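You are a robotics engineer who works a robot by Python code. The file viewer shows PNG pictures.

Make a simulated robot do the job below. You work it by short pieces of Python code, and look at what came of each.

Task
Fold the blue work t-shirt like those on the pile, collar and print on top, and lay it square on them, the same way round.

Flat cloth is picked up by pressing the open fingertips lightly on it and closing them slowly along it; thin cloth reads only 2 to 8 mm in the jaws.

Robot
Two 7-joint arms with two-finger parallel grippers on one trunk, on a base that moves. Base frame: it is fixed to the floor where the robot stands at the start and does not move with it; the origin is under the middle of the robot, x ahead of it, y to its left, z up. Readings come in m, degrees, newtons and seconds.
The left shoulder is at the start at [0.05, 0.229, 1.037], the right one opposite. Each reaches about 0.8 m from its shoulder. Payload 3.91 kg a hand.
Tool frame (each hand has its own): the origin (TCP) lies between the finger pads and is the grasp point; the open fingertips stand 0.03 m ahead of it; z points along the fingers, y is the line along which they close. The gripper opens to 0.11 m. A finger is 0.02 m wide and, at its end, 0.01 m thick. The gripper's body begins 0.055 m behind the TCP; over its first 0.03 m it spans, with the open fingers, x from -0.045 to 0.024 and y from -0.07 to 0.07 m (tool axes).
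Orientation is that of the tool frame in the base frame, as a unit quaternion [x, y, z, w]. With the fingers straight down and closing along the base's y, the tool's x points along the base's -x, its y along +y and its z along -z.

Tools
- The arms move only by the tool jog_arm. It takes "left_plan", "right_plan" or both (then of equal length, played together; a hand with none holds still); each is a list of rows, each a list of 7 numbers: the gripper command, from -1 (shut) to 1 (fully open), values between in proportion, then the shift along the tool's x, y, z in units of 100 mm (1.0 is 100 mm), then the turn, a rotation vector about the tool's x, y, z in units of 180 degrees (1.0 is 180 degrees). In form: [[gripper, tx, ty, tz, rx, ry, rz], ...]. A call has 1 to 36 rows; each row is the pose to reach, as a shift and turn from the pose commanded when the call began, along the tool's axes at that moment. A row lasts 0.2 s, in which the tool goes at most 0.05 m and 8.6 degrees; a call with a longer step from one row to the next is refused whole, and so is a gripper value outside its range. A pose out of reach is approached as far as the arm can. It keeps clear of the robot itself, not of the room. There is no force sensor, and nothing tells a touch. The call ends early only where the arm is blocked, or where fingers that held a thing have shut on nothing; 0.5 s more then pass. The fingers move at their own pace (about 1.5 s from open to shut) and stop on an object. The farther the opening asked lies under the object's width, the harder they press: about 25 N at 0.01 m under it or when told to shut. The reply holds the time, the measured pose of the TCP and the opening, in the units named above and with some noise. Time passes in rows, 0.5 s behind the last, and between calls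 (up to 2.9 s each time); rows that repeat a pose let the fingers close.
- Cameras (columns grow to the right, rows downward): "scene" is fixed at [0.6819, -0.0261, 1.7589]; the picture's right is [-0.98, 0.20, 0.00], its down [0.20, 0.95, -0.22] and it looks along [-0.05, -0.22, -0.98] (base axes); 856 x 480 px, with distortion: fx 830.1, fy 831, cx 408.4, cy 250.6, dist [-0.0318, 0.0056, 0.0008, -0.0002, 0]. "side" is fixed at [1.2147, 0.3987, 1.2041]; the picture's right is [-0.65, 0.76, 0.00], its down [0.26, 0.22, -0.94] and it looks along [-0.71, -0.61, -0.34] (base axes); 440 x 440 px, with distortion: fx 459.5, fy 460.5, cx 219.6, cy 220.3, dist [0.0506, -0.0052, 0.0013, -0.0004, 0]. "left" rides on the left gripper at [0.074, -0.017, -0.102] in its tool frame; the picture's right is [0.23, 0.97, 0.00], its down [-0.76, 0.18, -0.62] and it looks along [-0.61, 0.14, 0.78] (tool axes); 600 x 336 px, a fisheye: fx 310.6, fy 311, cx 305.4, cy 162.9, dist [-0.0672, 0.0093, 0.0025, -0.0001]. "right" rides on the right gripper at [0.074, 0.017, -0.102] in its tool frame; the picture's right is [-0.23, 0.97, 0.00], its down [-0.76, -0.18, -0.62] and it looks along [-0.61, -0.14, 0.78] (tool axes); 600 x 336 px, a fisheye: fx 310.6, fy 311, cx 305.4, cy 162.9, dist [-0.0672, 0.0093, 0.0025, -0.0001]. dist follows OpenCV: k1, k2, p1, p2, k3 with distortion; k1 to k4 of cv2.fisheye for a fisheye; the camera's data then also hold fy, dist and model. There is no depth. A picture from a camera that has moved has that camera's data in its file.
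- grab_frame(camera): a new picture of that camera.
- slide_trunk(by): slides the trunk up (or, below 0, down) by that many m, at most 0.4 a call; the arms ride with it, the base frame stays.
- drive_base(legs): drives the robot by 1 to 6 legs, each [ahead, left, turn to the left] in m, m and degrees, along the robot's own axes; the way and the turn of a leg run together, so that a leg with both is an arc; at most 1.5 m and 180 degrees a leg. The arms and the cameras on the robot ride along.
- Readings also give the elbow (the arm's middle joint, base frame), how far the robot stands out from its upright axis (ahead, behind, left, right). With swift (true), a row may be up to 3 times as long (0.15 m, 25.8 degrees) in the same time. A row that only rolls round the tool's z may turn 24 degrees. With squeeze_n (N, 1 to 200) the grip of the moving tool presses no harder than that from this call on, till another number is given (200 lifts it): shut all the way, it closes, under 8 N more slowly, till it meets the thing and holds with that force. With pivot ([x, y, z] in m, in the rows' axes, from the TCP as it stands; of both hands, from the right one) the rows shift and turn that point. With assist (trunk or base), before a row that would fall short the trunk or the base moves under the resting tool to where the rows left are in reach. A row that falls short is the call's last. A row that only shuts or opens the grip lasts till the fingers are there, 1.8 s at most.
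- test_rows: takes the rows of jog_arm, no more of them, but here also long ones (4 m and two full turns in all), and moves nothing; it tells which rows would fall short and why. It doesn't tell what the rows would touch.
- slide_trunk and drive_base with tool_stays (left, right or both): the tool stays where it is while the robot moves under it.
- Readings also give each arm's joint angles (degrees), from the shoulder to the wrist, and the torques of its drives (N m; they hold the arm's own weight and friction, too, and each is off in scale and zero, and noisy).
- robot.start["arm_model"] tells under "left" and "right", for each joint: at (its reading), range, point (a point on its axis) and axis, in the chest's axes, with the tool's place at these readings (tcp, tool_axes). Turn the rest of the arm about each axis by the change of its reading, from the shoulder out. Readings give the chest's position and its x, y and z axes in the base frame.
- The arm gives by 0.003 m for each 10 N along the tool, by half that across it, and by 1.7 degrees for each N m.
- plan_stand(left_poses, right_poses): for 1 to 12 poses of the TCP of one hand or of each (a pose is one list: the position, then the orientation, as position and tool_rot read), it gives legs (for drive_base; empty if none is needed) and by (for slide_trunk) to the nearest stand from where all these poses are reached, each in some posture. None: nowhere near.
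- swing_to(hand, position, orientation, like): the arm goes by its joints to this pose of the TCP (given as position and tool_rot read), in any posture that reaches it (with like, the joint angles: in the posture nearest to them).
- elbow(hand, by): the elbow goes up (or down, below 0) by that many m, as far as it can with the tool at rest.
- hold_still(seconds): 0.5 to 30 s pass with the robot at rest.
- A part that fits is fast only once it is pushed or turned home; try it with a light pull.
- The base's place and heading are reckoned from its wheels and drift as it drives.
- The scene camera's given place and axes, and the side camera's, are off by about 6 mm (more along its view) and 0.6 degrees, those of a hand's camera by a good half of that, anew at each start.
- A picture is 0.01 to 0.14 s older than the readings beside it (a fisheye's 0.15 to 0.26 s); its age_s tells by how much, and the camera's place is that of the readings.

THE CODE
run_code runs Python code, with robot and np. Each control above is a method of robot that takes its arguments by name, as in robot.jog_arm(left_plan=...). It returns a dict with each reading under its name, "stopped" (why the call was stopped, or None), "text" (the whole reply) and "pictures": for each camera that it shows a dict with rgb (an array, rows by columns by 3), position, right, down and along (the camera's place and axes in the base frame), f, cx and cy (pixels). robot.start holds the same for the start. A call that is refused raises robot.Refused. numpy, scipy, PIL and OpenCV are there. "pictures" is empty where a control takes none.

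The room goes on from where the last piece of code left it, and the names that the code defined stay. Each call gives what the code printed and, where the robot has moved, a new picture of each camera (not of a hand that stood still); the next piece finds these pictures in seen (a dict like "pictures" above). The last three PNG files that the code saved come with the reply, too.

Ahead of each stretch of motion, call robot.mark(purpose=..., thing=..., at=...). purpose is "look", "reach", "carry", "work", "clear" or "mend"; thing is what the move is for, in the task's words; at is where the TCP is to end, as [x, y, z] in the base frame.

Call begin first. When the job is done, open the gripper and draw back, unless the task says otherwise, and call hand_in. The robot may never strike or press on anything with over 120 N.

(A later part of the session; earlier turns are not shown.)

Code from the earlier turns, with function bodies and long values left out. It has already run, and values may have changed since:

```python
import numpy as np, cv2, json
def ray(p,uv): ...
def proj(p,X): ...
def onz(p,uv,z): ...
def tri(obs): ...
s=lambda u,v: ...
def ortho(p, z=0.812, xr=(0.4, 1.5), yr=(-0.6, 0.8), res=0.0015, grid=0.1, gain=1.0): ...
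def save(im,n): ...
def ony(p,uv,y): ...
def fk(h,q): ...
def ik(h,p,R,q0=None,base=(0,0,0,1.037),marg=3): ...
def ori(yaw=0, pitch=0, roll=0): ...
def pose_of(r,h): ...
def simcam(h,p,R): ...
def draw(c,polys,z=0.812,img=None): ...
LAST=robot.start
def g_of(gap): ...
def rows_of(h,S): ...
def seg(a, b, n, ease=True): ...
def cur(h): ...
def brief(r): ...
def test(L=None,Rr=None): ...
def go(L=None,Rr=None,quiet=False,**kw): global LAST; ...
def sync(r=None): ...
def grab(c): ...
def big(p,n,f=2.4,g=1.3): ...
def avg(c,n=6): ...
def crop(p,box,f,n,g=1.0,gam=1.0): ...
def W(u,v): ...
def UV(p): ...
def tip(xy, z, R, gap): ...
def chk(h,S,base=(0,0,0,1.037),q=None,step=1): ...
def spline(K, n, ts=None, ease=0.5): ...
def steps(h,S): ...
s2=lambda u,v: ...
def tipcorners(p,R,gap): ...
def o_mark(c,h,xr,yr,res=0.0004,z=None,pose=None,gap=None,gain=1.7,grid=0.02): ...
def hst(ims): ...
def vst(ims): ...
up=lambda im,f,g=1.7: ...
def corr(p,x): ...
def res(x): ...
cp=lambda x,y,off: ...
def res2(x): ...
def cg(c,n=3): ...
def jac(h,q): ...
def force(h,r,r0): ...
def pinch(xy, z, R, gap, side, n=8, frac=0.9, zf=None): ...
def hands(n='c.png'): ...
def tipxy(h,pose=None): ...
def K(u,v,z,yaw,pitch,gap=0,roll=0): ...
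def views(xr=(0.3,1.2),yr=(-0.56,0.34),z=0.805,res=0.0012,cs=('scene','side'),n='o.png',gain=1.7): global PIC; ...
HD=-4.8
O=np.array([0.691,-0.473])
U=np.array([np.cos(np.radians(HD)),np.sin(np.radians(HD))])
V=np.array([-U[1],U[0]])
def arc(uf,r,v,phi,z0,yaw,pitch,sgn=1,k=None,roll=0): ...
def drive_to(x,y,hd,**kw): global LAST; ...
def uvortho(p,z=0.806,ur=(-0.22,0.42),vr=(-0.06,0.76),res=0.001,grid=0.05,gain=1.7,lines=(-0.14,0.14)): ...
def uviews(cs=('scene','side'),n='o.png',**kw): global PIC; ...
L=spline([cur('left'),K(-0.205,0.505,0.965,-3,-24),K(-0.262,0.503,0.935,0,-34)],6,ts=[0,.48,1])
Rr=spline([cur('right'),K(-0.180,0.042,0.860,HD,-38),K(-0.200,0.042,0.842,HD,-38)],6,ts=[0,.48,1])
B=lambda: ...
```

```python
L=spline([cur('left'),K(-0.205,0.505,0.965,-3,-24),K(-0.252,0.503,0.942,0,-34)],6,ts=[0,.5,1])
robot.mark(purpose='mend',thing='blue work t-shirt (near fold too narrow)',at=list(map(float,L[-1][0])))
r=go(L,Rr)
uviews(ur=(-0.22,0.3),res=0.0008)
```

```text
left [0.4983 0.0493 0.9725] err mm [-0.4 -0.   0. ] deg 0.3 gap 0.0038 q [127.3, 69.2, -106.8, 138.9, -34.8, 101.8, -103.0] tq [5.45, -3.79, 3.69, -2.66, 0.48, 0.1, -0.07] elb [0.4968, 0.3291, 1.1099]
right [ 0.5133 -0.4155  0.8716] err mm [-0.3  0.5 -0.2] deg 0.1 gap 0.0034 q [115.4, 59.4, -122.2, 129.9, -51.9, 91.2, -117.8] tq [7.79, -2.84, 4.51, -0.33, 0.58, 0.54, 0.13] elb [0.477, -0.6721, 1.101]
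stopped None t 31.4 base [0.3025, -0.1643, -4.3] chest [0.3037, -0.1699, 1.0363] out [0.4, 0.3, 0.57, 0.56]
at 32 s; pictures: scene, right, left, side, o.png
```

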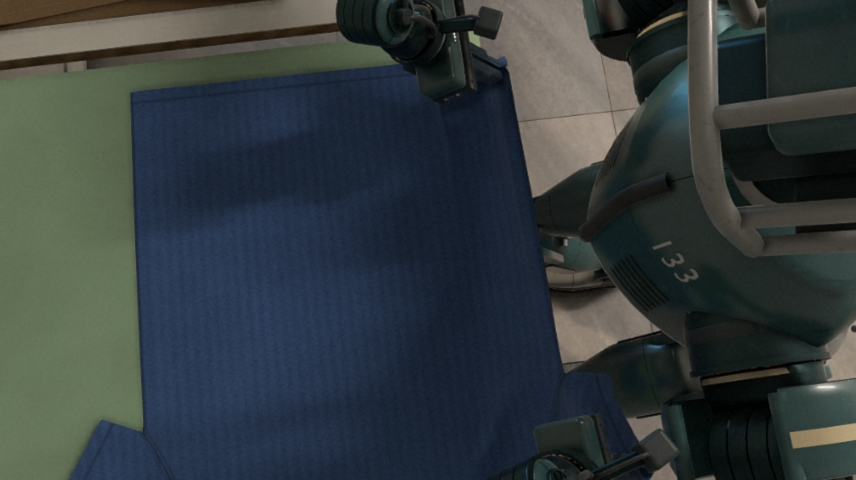

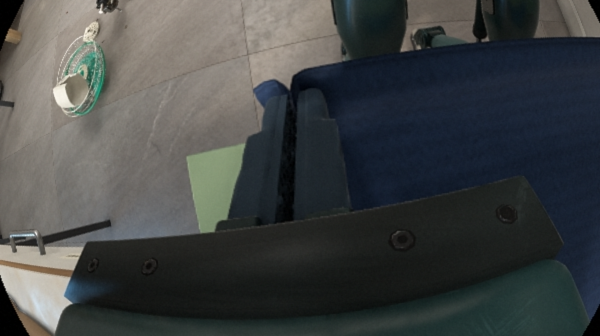

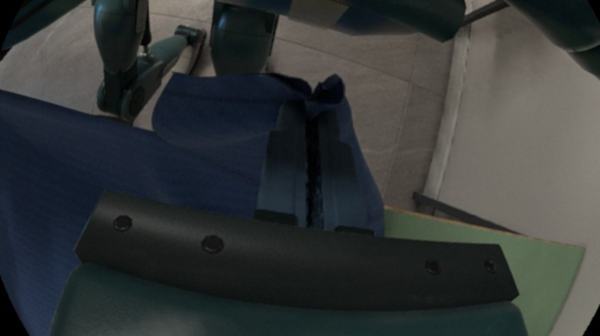

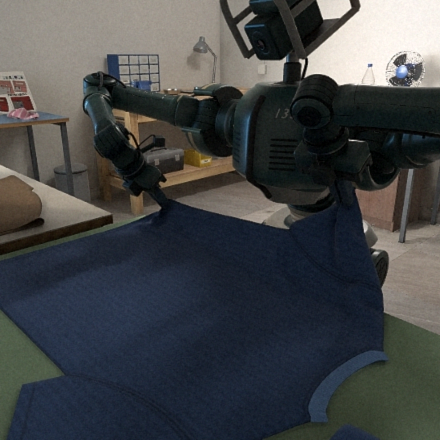

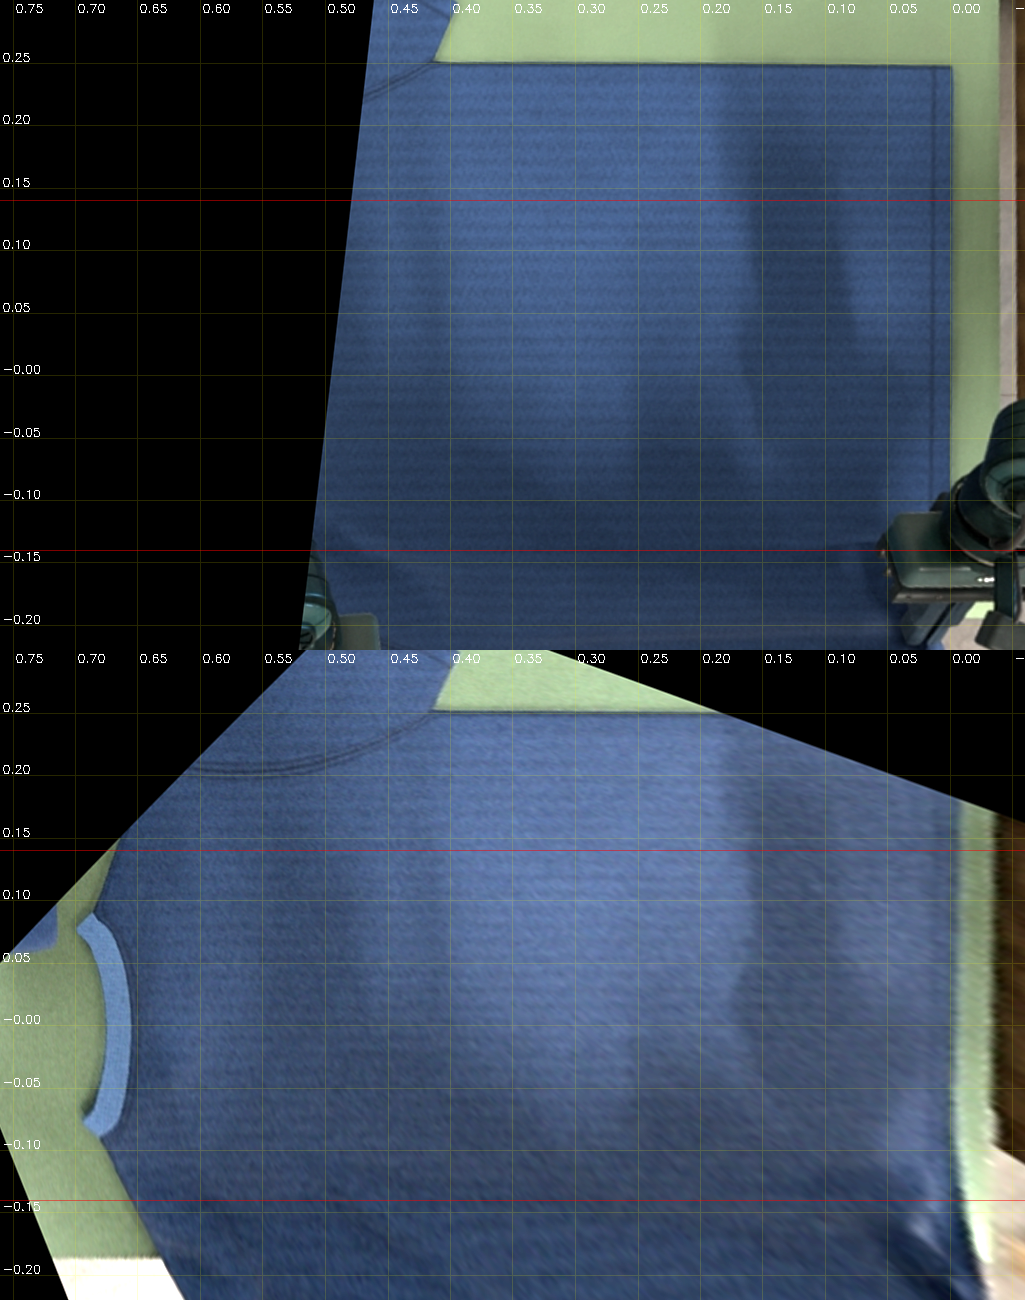

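```python
L=spline([cur('left'),K(-0.155,0.510,0.948,-6,-36),K(-0.075,0.514,0.900,-12,-41),K(-0.018,0.514,0.832,-17,-45)],13,ts=[0,.36,.68,1])
Rr=spline([cur('right'),K(-0.165,0.045,0.852,HD,-42),K(-0.130,0.046,0.846,HD,-47),K(-0.105,0.046,0.826,HD,-50)],13,ts=[0,.36,.68,1])
print(steps('left',L),steps('right',Rr)); test(L,Rr)
robot.mark(purpose='work',thing='blue work t-shirt (fold near side in)',at=list(map(float,L[-1][0])))
r=go(L,Rr)
uviews(ur=(-0.22,0.3),res=0.0008)
```

```text
(np.float64(0.031), np.float64(2.6)) (np.float64(0.012), np.float64(1.7))
every row is in reach
left [0.7359 0.0344 0.8605] err mm [-0.5 -0.1  0.2] deg 0.3 gap 0.0038 q [101.0, 32.9, -115.8, 78.3, -55.0, 112.5, -150.3] tq [14.0, -0.49, 5.16, -1.48, 0.19, 0.48, -0.03] elb [0.6489, 0.1869, 1.079]
right [ 0.6132 -0.4201  0.8528] err mm [ 0.1  0.2 -0.1] deg 0.3 gap 0.0034 q [105.2, 43.6, -122.0, 99.1, -44.6, 101.2, -132.5] tq [12.23, -1.04, 5.62, -0.86, 0.64, 0.8, 0.18] elb [0.5511, -0.6201, 1.0881]
stopped None t 35.3 base [0.3025, -0.1643, -4.3] chest [0.3037, -0.1699, 1.0361] out [0.6, 0.3, 0.45, 0.51]
at 36 s; pictures: scene, right, left, side, o.png
```

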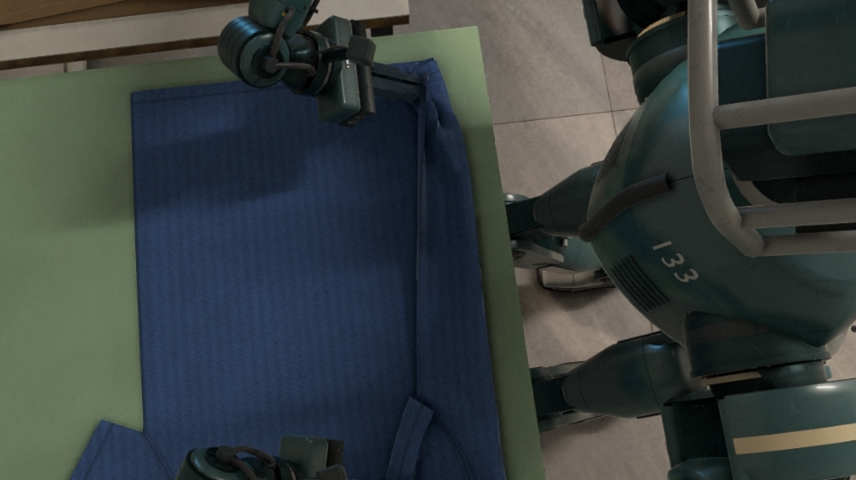

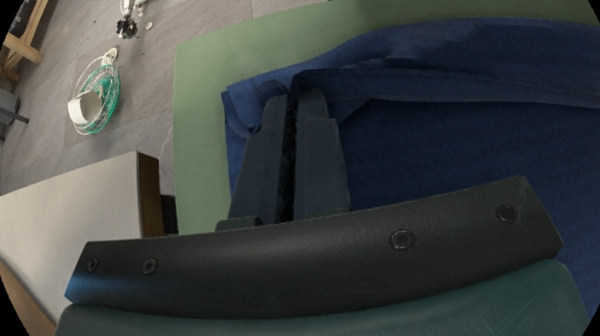

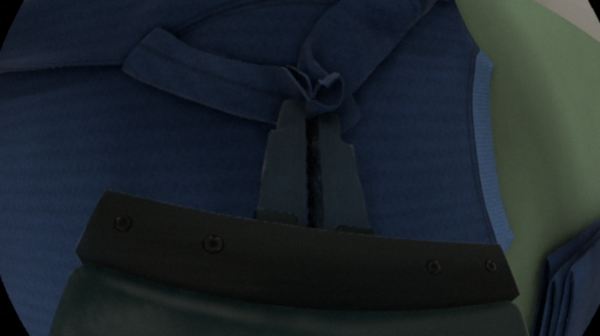

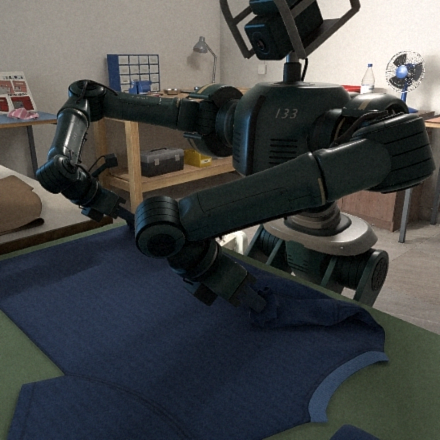

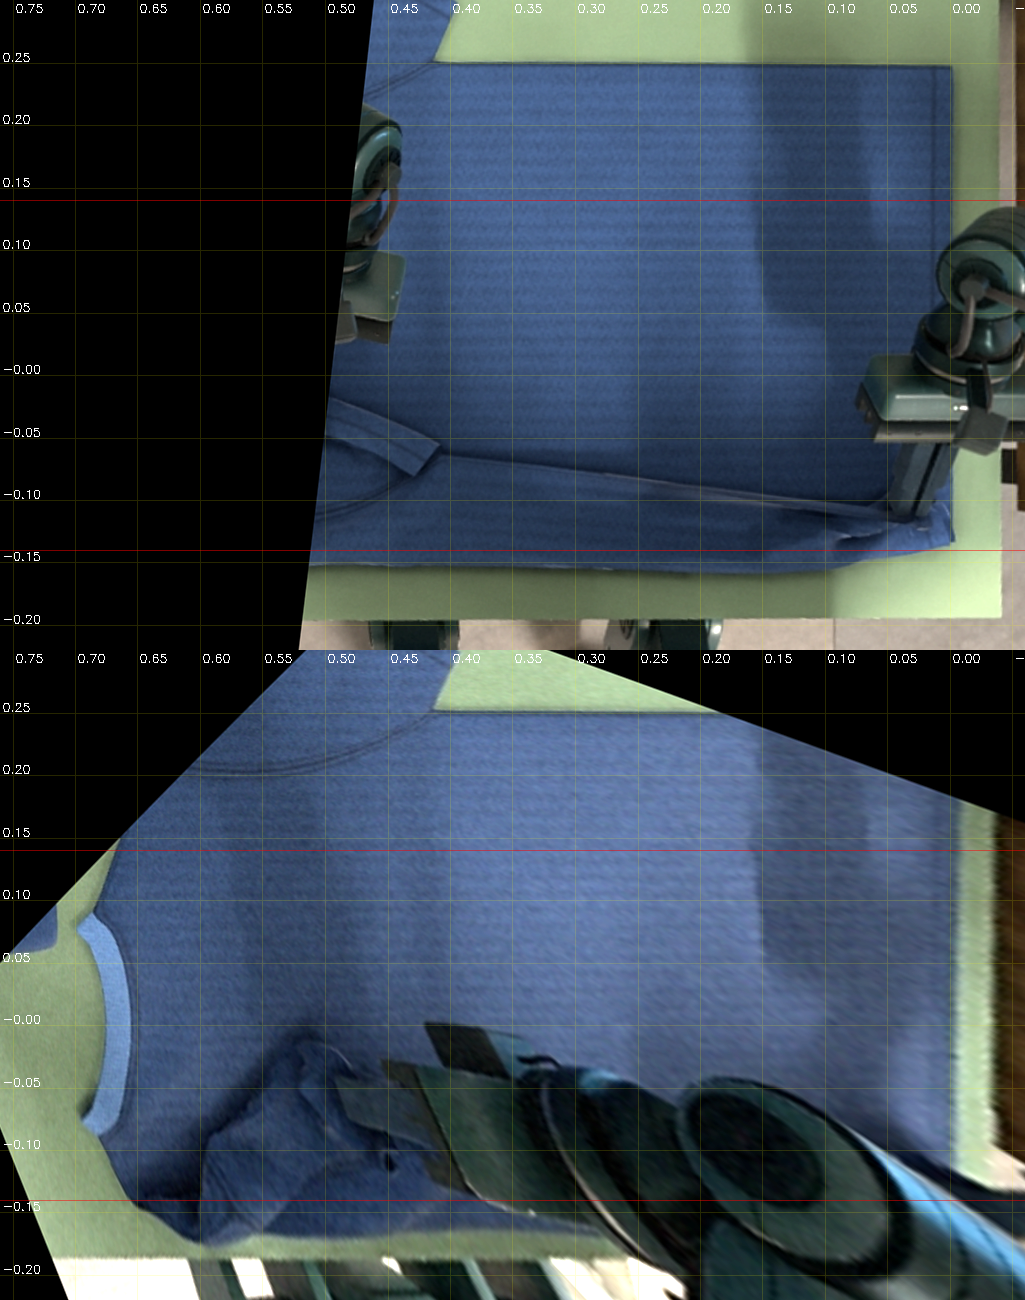

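```python
L=seg(cur('left'),K(0.007,0.512,0.822,-17,-45),4)
Rr=seg(cur('right'),K(-0.080,0.044,0.822,HD,-50),4)
robot.mark(purpose='work',thing='blue work t-shirt (fold near side in)',at=list(map(float,L[-1][0])))
r=go(L,Rr,quiet=True)
uviews(ur=(-0.22,0.1),res=0.0008)
```

```text
at 37 s; pictures: scene, right, left, side, o.png
```

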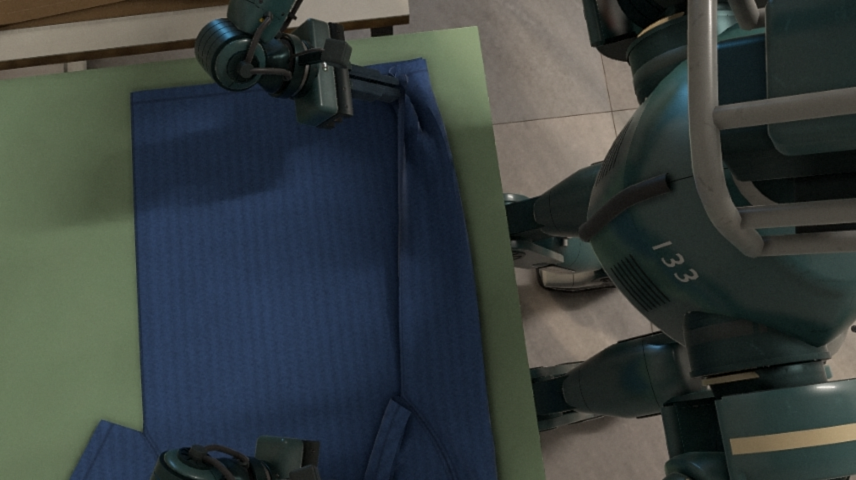

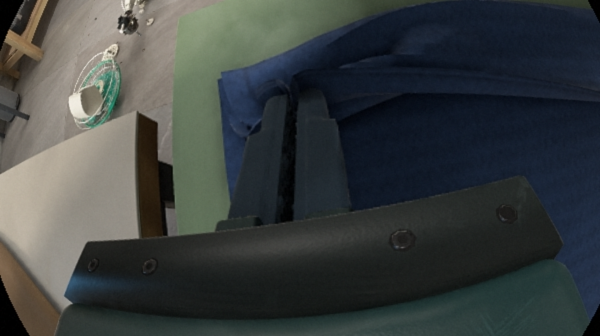

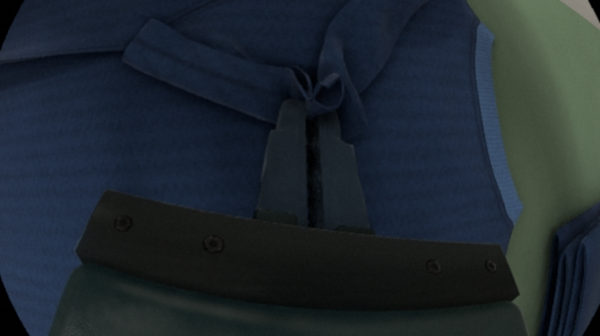

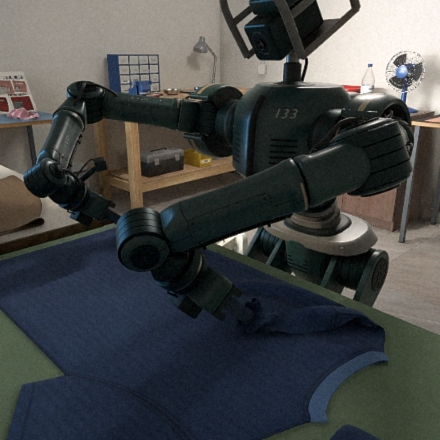

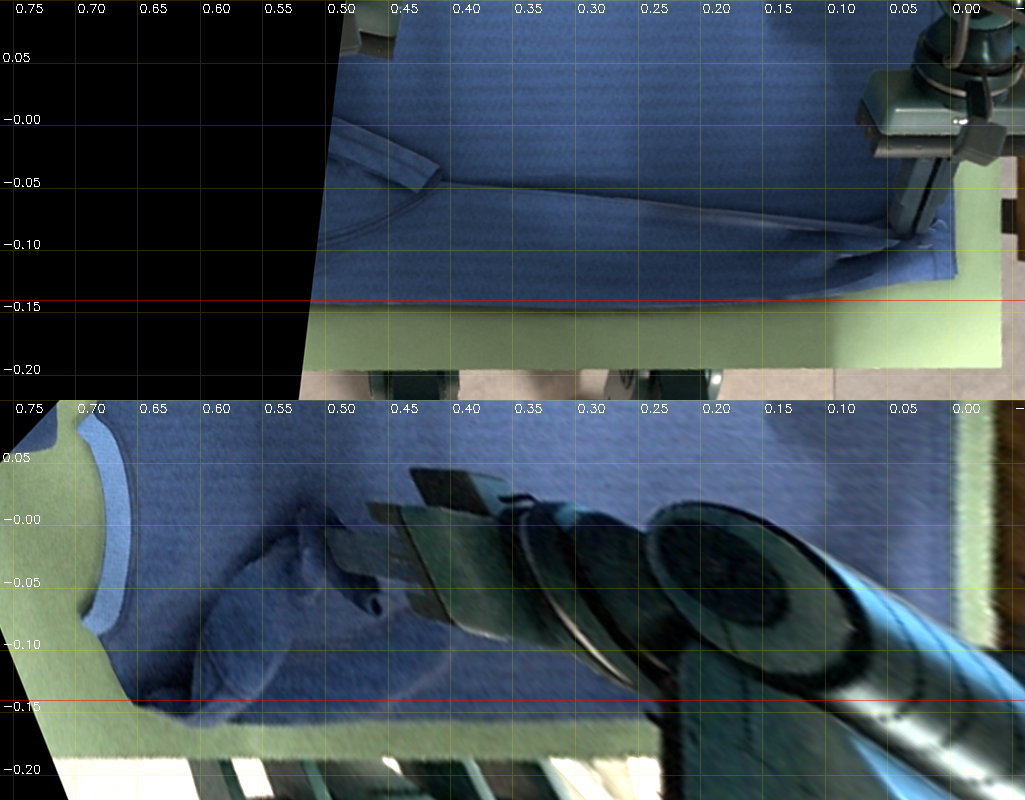

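```python
relL=K(0.012,0.526,0.823,-17,-45,0.046); relR=K(-0.076,0.028,0.822,HD,-50,0.046)
L=seg(cur('left'),relL,4,ease=False); Rr=seg(cur('right'),relR,4,ease=False)
L+=spline([relL,K(0.06,0.526,0.875,-17,-35,0.046),K(0.20,0.526,0.915,-17,5,0.046),K(0.30,0.526,0.875,-17,30,0.046)],15,ts=[0,.25,.68,1])
Rr+=spline([relR,K(-0.03,0.03,0.872,HD,-40,0.046),K(0.11,0.04,0.905,HD,-10,0.046),K(0.205,0.04,0.870,HD,10,0.046)],15,ts=[0,.25,.68,1])
print(steps('left',L),steps('right',Rr)); test(L,Rr)
chk('left',L,B(),step=6)
robot.mark(purpose='clear',thing='blue work t-shirt (near side)',at=list(map(float,L[7][0])))
r=go(L[:8],Rr[:8],quiet=True)
robot.mark(purpose='reach',thing='blue work t-shirt (far sleeve and hem corner)',at=list(map(float,L[-1][0])))
r=go(L[8:],Rr[8:])
uviews(ur=(-0.22,0.3),res=0.0008)
```

```text
(np.float64(0.027), np.float64(9.1)) (np.float64(0.028), np.float64(6.5))
every row is in reach
l 0 [0.763 0.034 0.851] [ 101   27 -121   69  -53  112 -157] 0.000 0.0 elb [0.33 0.36 0.04]
l 6 [0.791 0.042 0.887] [ 107   26 -125   64  -52  112 -163] 0.000 0.0 elb [0.33 0.35 0.07]
l 12 [0.917 0.036 0.945] [ 114   27 -120   57  -63   87 -169] 0.000 0.0 elb [0.31 0.36 0.11]
l 18 [1.02  0.03  0.906] [ 105   30 -115   55  -75   54 -169] 0.000 0.0 elb [0.32 0.37 0.06]
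Traceback (most recent call last):
  File "code25", line 11, in <module>
    r=go(L[8:],Rr[8:])
  File "code7", line 33, in go
    r=robot.jog_arm(**kw); LAST=r
Refused: row 4 steps farther than a row can; nothing moved
at 39 s; pictures: scene, right, left, side
```

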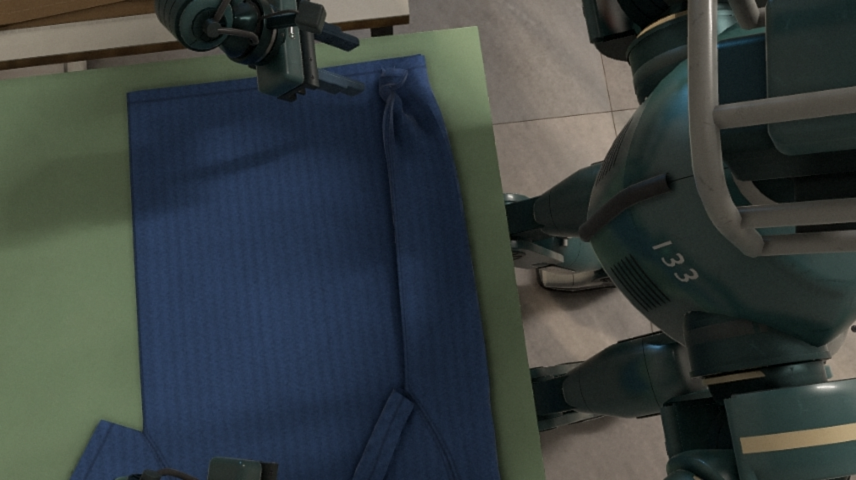

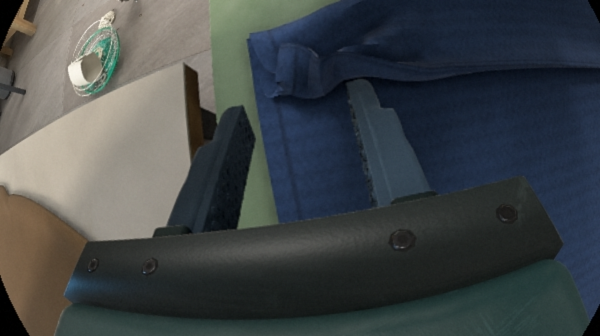

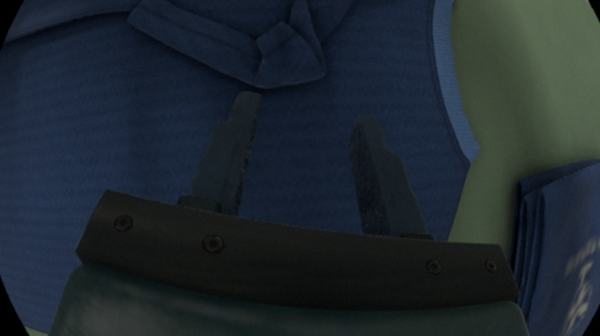

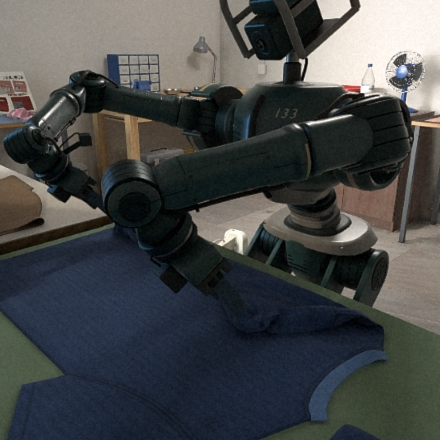

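```python
uviews(ur=(-0.22,0.3),res=0.0008)
l=cg('left'); r_=cg('right')
save(vst([up(l['rgb'][0:200,60:560],2.4,3.0),up(r_['rgb'][0:200,100:600],2.4,2.0)]),'c.png')
brief(LAST)
```

```text
left [0.8046 0.0413 0.9006] err mm [ 0.4 -0.2  0.4] deg 0.2 gap 0.0463 q [104.4, 27.1, -116.0, 61.5, -58.1, 114.9, -161.5] tq [15.05, -0.63, 4.5, -2.05, 0.11, 0.42, -0.02] elb [0.6569, 0.1581, 1.0991]
right [ 0.6757 -0.442   0.8969] err mm [-0.2  0.1  0.2] deg 0.3 gap 0.0458 q [109.4, 41.3, -118.7, 87.7, -47.1, 107.3, -138.3] tq [12.82, -1.0, 5.52, -1.35, 0.49, 0.61, 0.1] elb [0.5549, -0.61, 1.109]
stopped None t 39.2 base [0.3025, -0.1643, -4.3] chest [0.3038, -0.1701, 1.0364] out [0.65, 0.3, 0.42, 0.5]
at 39 s; pictures: o.png, c.png
```

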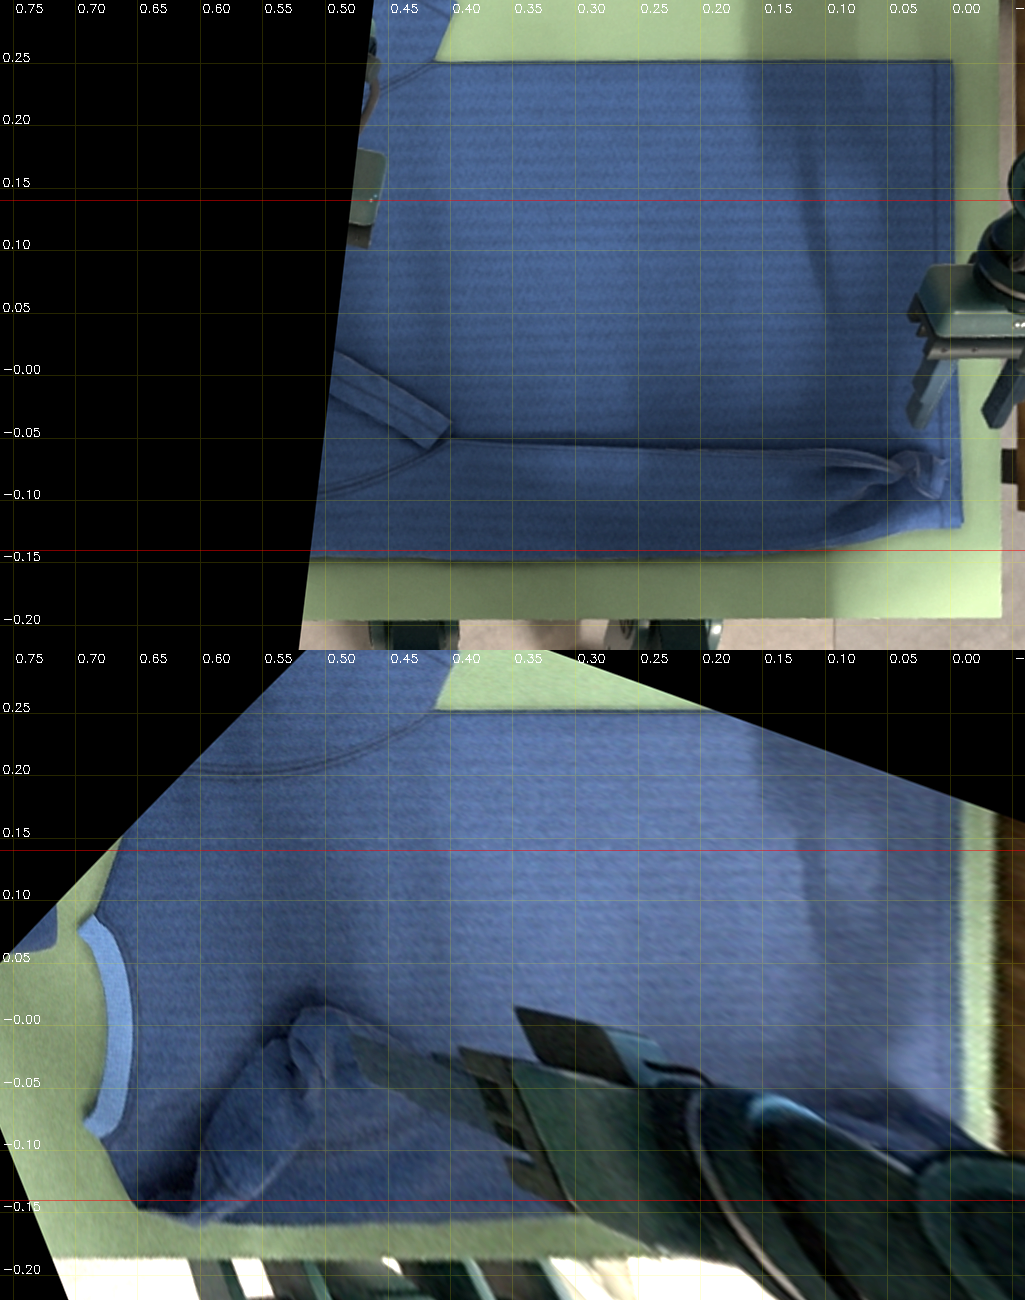

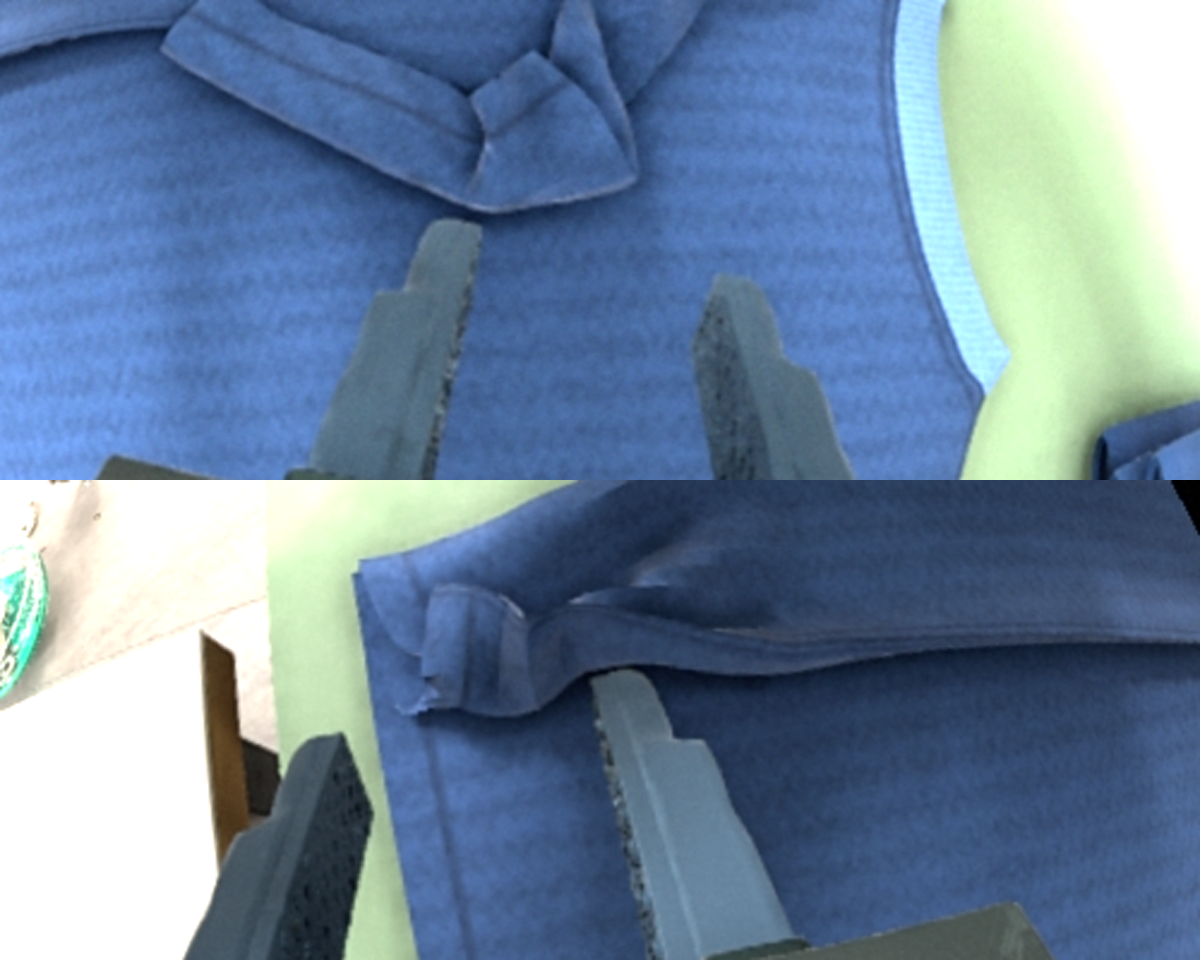

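```python
sd=cg('side',8)
crop(sd,(190,270,410,380),6,'c.png',3.0,0.9)
crop(PIC['scene'],(340,40,480,200),6,'c2.png',2.2,0.9)
save(uvortho(l,z=0.812,ur=(-0.16,0.2),vr=(0.33,0.80),res=0.0004,gain=3,grid=0.02),'o.png')
```

```text
at 39 s; pictures: c.png, c2.png, o.png
```

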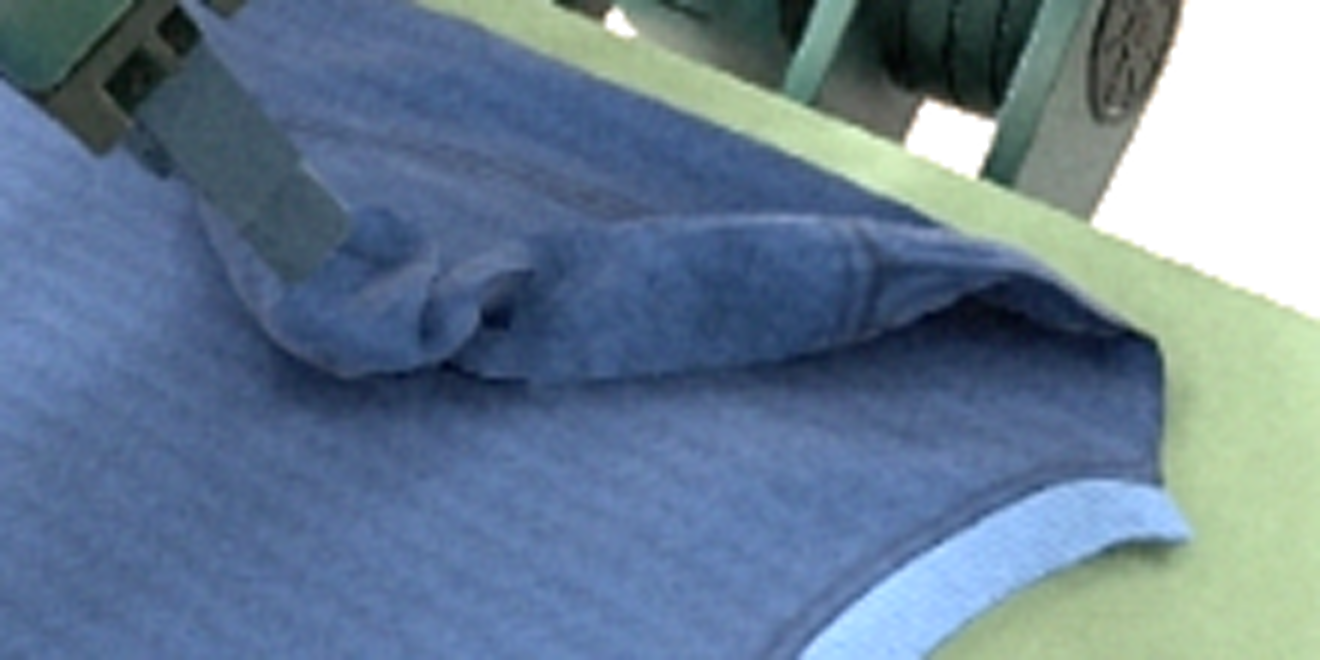

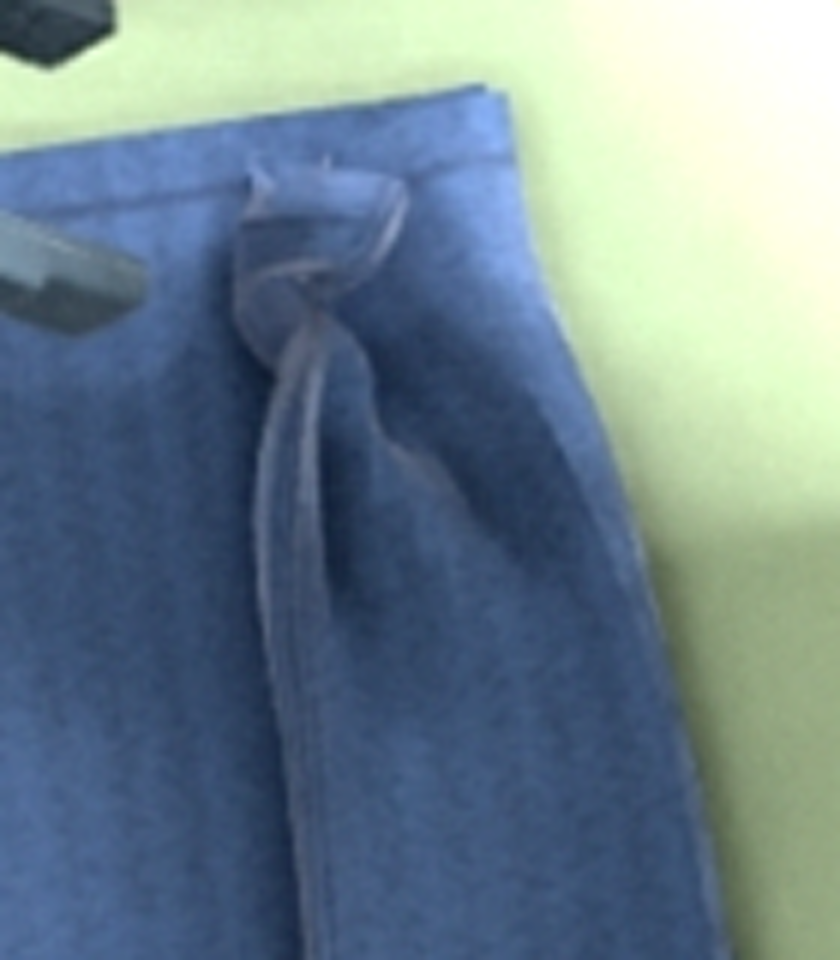

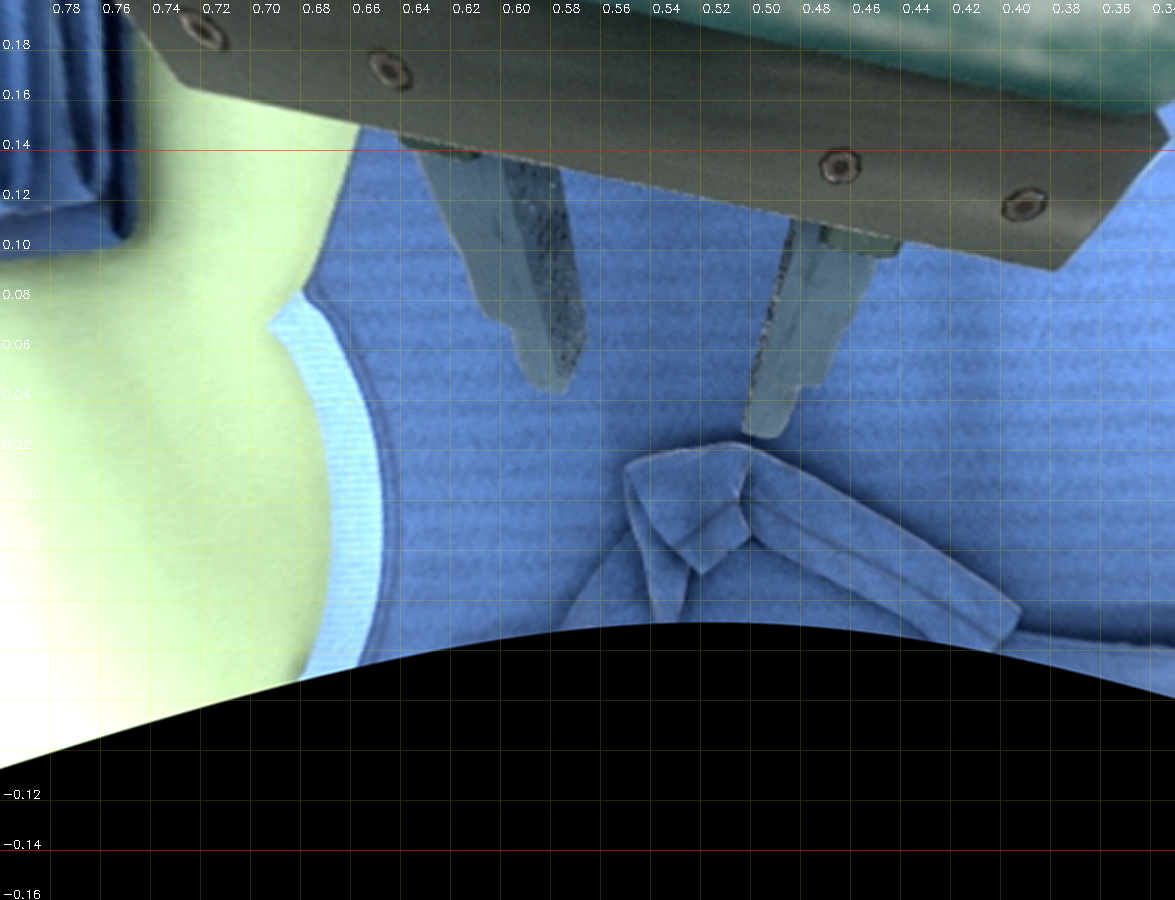

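```python
cl=lambda x,y:(60+(x+.5)/2.4-.5,(y+.5)/2.4-.5)
cr=lambda x,y:(100+(x+.5)/2.4-.5,(y-480+.5)/2.4-.5)
cs_=lambda x,y:(190+(x+.5)/6-.5,270+(y+.5)/6-.5)
cc_=lambda x,y:(340+(x+.5)/6-.5,40+(y+.5)/6-.5)
def t3(n,obs):
    X,e=tri(obs); print(n,UV(X).round(4),X[2],e); return X
t3('tip a',[(l,cl(535,52)),(sd,cs_(388,210))])
t3('tip b',[(l,cl(535,52)),(sd,cs_(430,240))])
t3('corner of triangle',[(l,cl(636,180)),(sd,cs_(425,345))])
t3('corner of triangle2',[(l,cl(636,180)),(sd,cs_(345,372))])
t3('front',[(l,cl(485,210)),(sd,cs_(275,320))])
t3('roll',[(l,cl(575,0)),(sd,cs_(525,250))])
t3('low',[(l,cl(163,50)),(PIC['scene'],(394,391))])
t3('hem tip',[(r_,cr(432,586)),(PIC['scene'],cc_(405,182))])
t3('hem tip2',[(r_,cr(405,708)),(PIC['scene'],cc_(252,160))])
t3('hem valley',[(r_,cr(527,618)),(PIC['scene'],cc_(315,315))])
t3('hem fold',[(r_,cr(360,562)),(PIC['scene'],cc_(505,92))])
save(uvortho(r_,z=0.815,ur=(-0.16,0.02),vr=(-0.04,0.2),res=0.0003,gain=2.6,grid=0.02),'o.png')
save(hst([crop(l,(220,0,350,100),5,None,3.0),crop(sd,(220,290,310,345),9,None,3.0)]),'c.png')
```

```text
tip a [-0.0107  0.5151] 0.8444 [0.0045, 0.0045]
tip b [-0.0193  0.518 ] 0.8318 [0.0011, 0.0011]
corner of triangle [0.0176 0.5466] 0.8304 [0.0006, 0.0006]
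corner of triangle2 [0.0256 0.5408] 0.828 [0.0095, 0.0095]
front [0.0247 0.5044] 0.8214 [0.0002, 0.0002]
roll [-0.0413  0.531 ] 0.8251 [0.0007, 0.0007]
low [-0.0373  0.4009] 0.8252 [0.0015, 0.0015]
hem tip [-0.0982  0.0184] 0.8273 [0.0009, 0.0009]
hem tip2 [-0.0683  0.0034] 0.8137 [0.0013, 0.0013]
hem valley [-0.0788  0.0443] 0.8301 [0.0038, 0.0038]
hem fold [-0.1216 -0.006 ] 0.8112 [0.0002, 0.0002]
at 39 s; pictures: o.png, c.png
```

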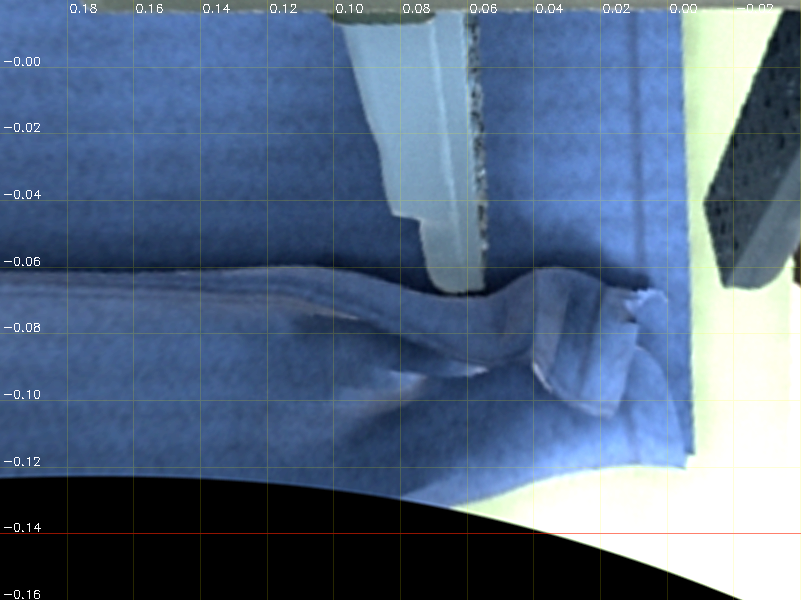

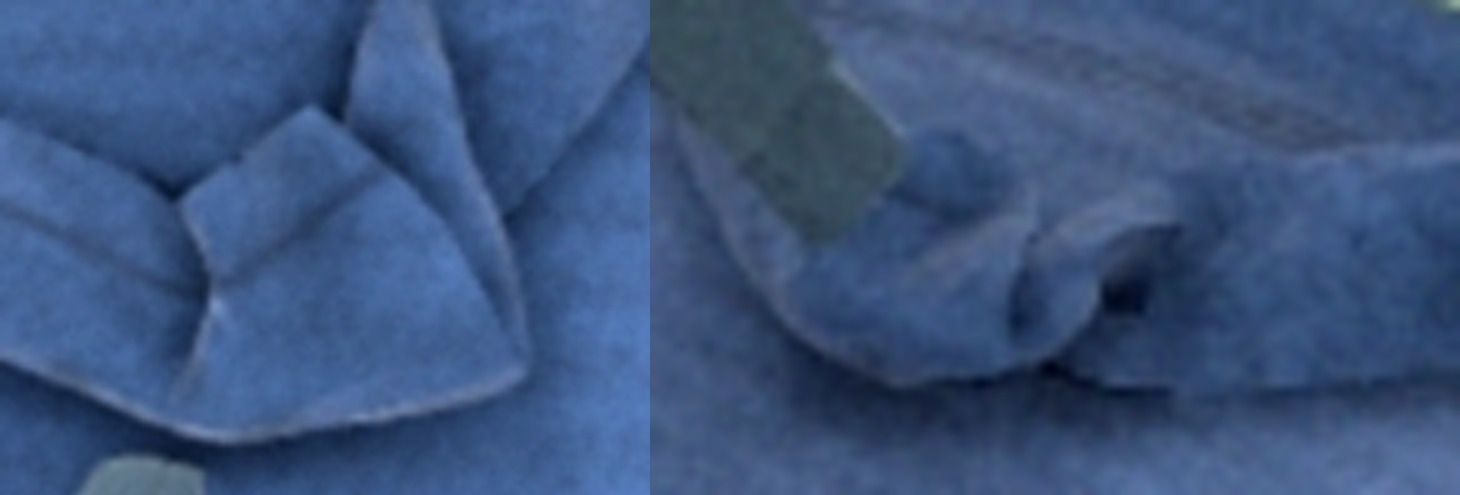

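```python
L=spline([cur('left'),K(-0.03,0.508,0.862,-10,-10,0.014),K(-0.072,0.503,0.832,HD,12,0.014),K(-0.058,0.505,0.815,HD,18,0.014)],10,ts=[0,.45,.8,1],ease=0.3)
Rr=spline([cur('right'),K(-0.10,0.025,0.860,HD,-20,0.014),K(-0.142,0.024,0.833,HD,2,0.014),K(-0.130,0.024,0.818,HD,8,0.014)],10,ts=[0,.45,.8,1],ease=0.3)
L+=spline([L[-1],K(0.01,0.518,0.814,0,20,0.030),K(0.075,0.530,0.813,5,20,0.046),K(0.115,0.534,0.845,12,18,0.046)],12,ts=[0,.38,.76,1],ease=0.3)
Rr+=spline([Rr[-1],K(-0.08,0.020,0.817,HD,12,0.018),K(-0.030,0.012,0.817,-8,14,0.026),K(0.01,0.010,0.848,-16,12,0.03)],12,ts=[0,.38,.76,1],ease=0.3)
print(steps('left',L),steps('right',Rr)); test(L,Rr)
robot.mark(purpose='mend',thing='blue work t-shirt (brush turned-back sleeve and corner flat)',at=list(map(float,L[-1][0])))
r=go(L,Rr)
uviews(ur=(-0.22,0.3),res=0.0008)
```

```text
(np.float64(0.025), np.float64(8.4)) (np.float64(0.025), np.float64(8.1))
right hand would fall short: row 8, 9, 10, 11, 12, 13 (row 8: joint 4 at its end (1 is at the shoulder); short by 0.01 m and 5.0 degrees; another posture of the arm reaches the last pose; with assist the robot looks for a place from which the rows are in reach)
left [0.6557 0.0344 0.8608] err mm [-185.5  -13.2  -15.8] deg 17.5 gap 0.0145 q [118.3, 66.0, -118.6, 141.0, -97.8, 75.9, -106.1] tq [6.7, -3.4, 4.21, -1.16, -0.28, -0.02, 0.0] elb [0.521, 0.3201, 1.0958]
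right [ 0.5556 -0.4377  0.87  ] err mm [-140.2   24.5   -9.4] deg 17.6 gap 0.0145 q [124.2, 72.1, -120.6, 143.8, -80.9, 83.8, -111.4] tq [5.7, -4.26, 4.48, -1.19, 0.2, 0.28, 0.07] elb [0.412, -0.698, 1.092]
stopped None t 41.3 base [0.3025, -0.1643, -4.3] chest [0.304, -0.1699, 1.0373] out [0.36, 0.3, 0.57, 0.58]
at 41 s; pictures: scene, right, left, side, o.png
```

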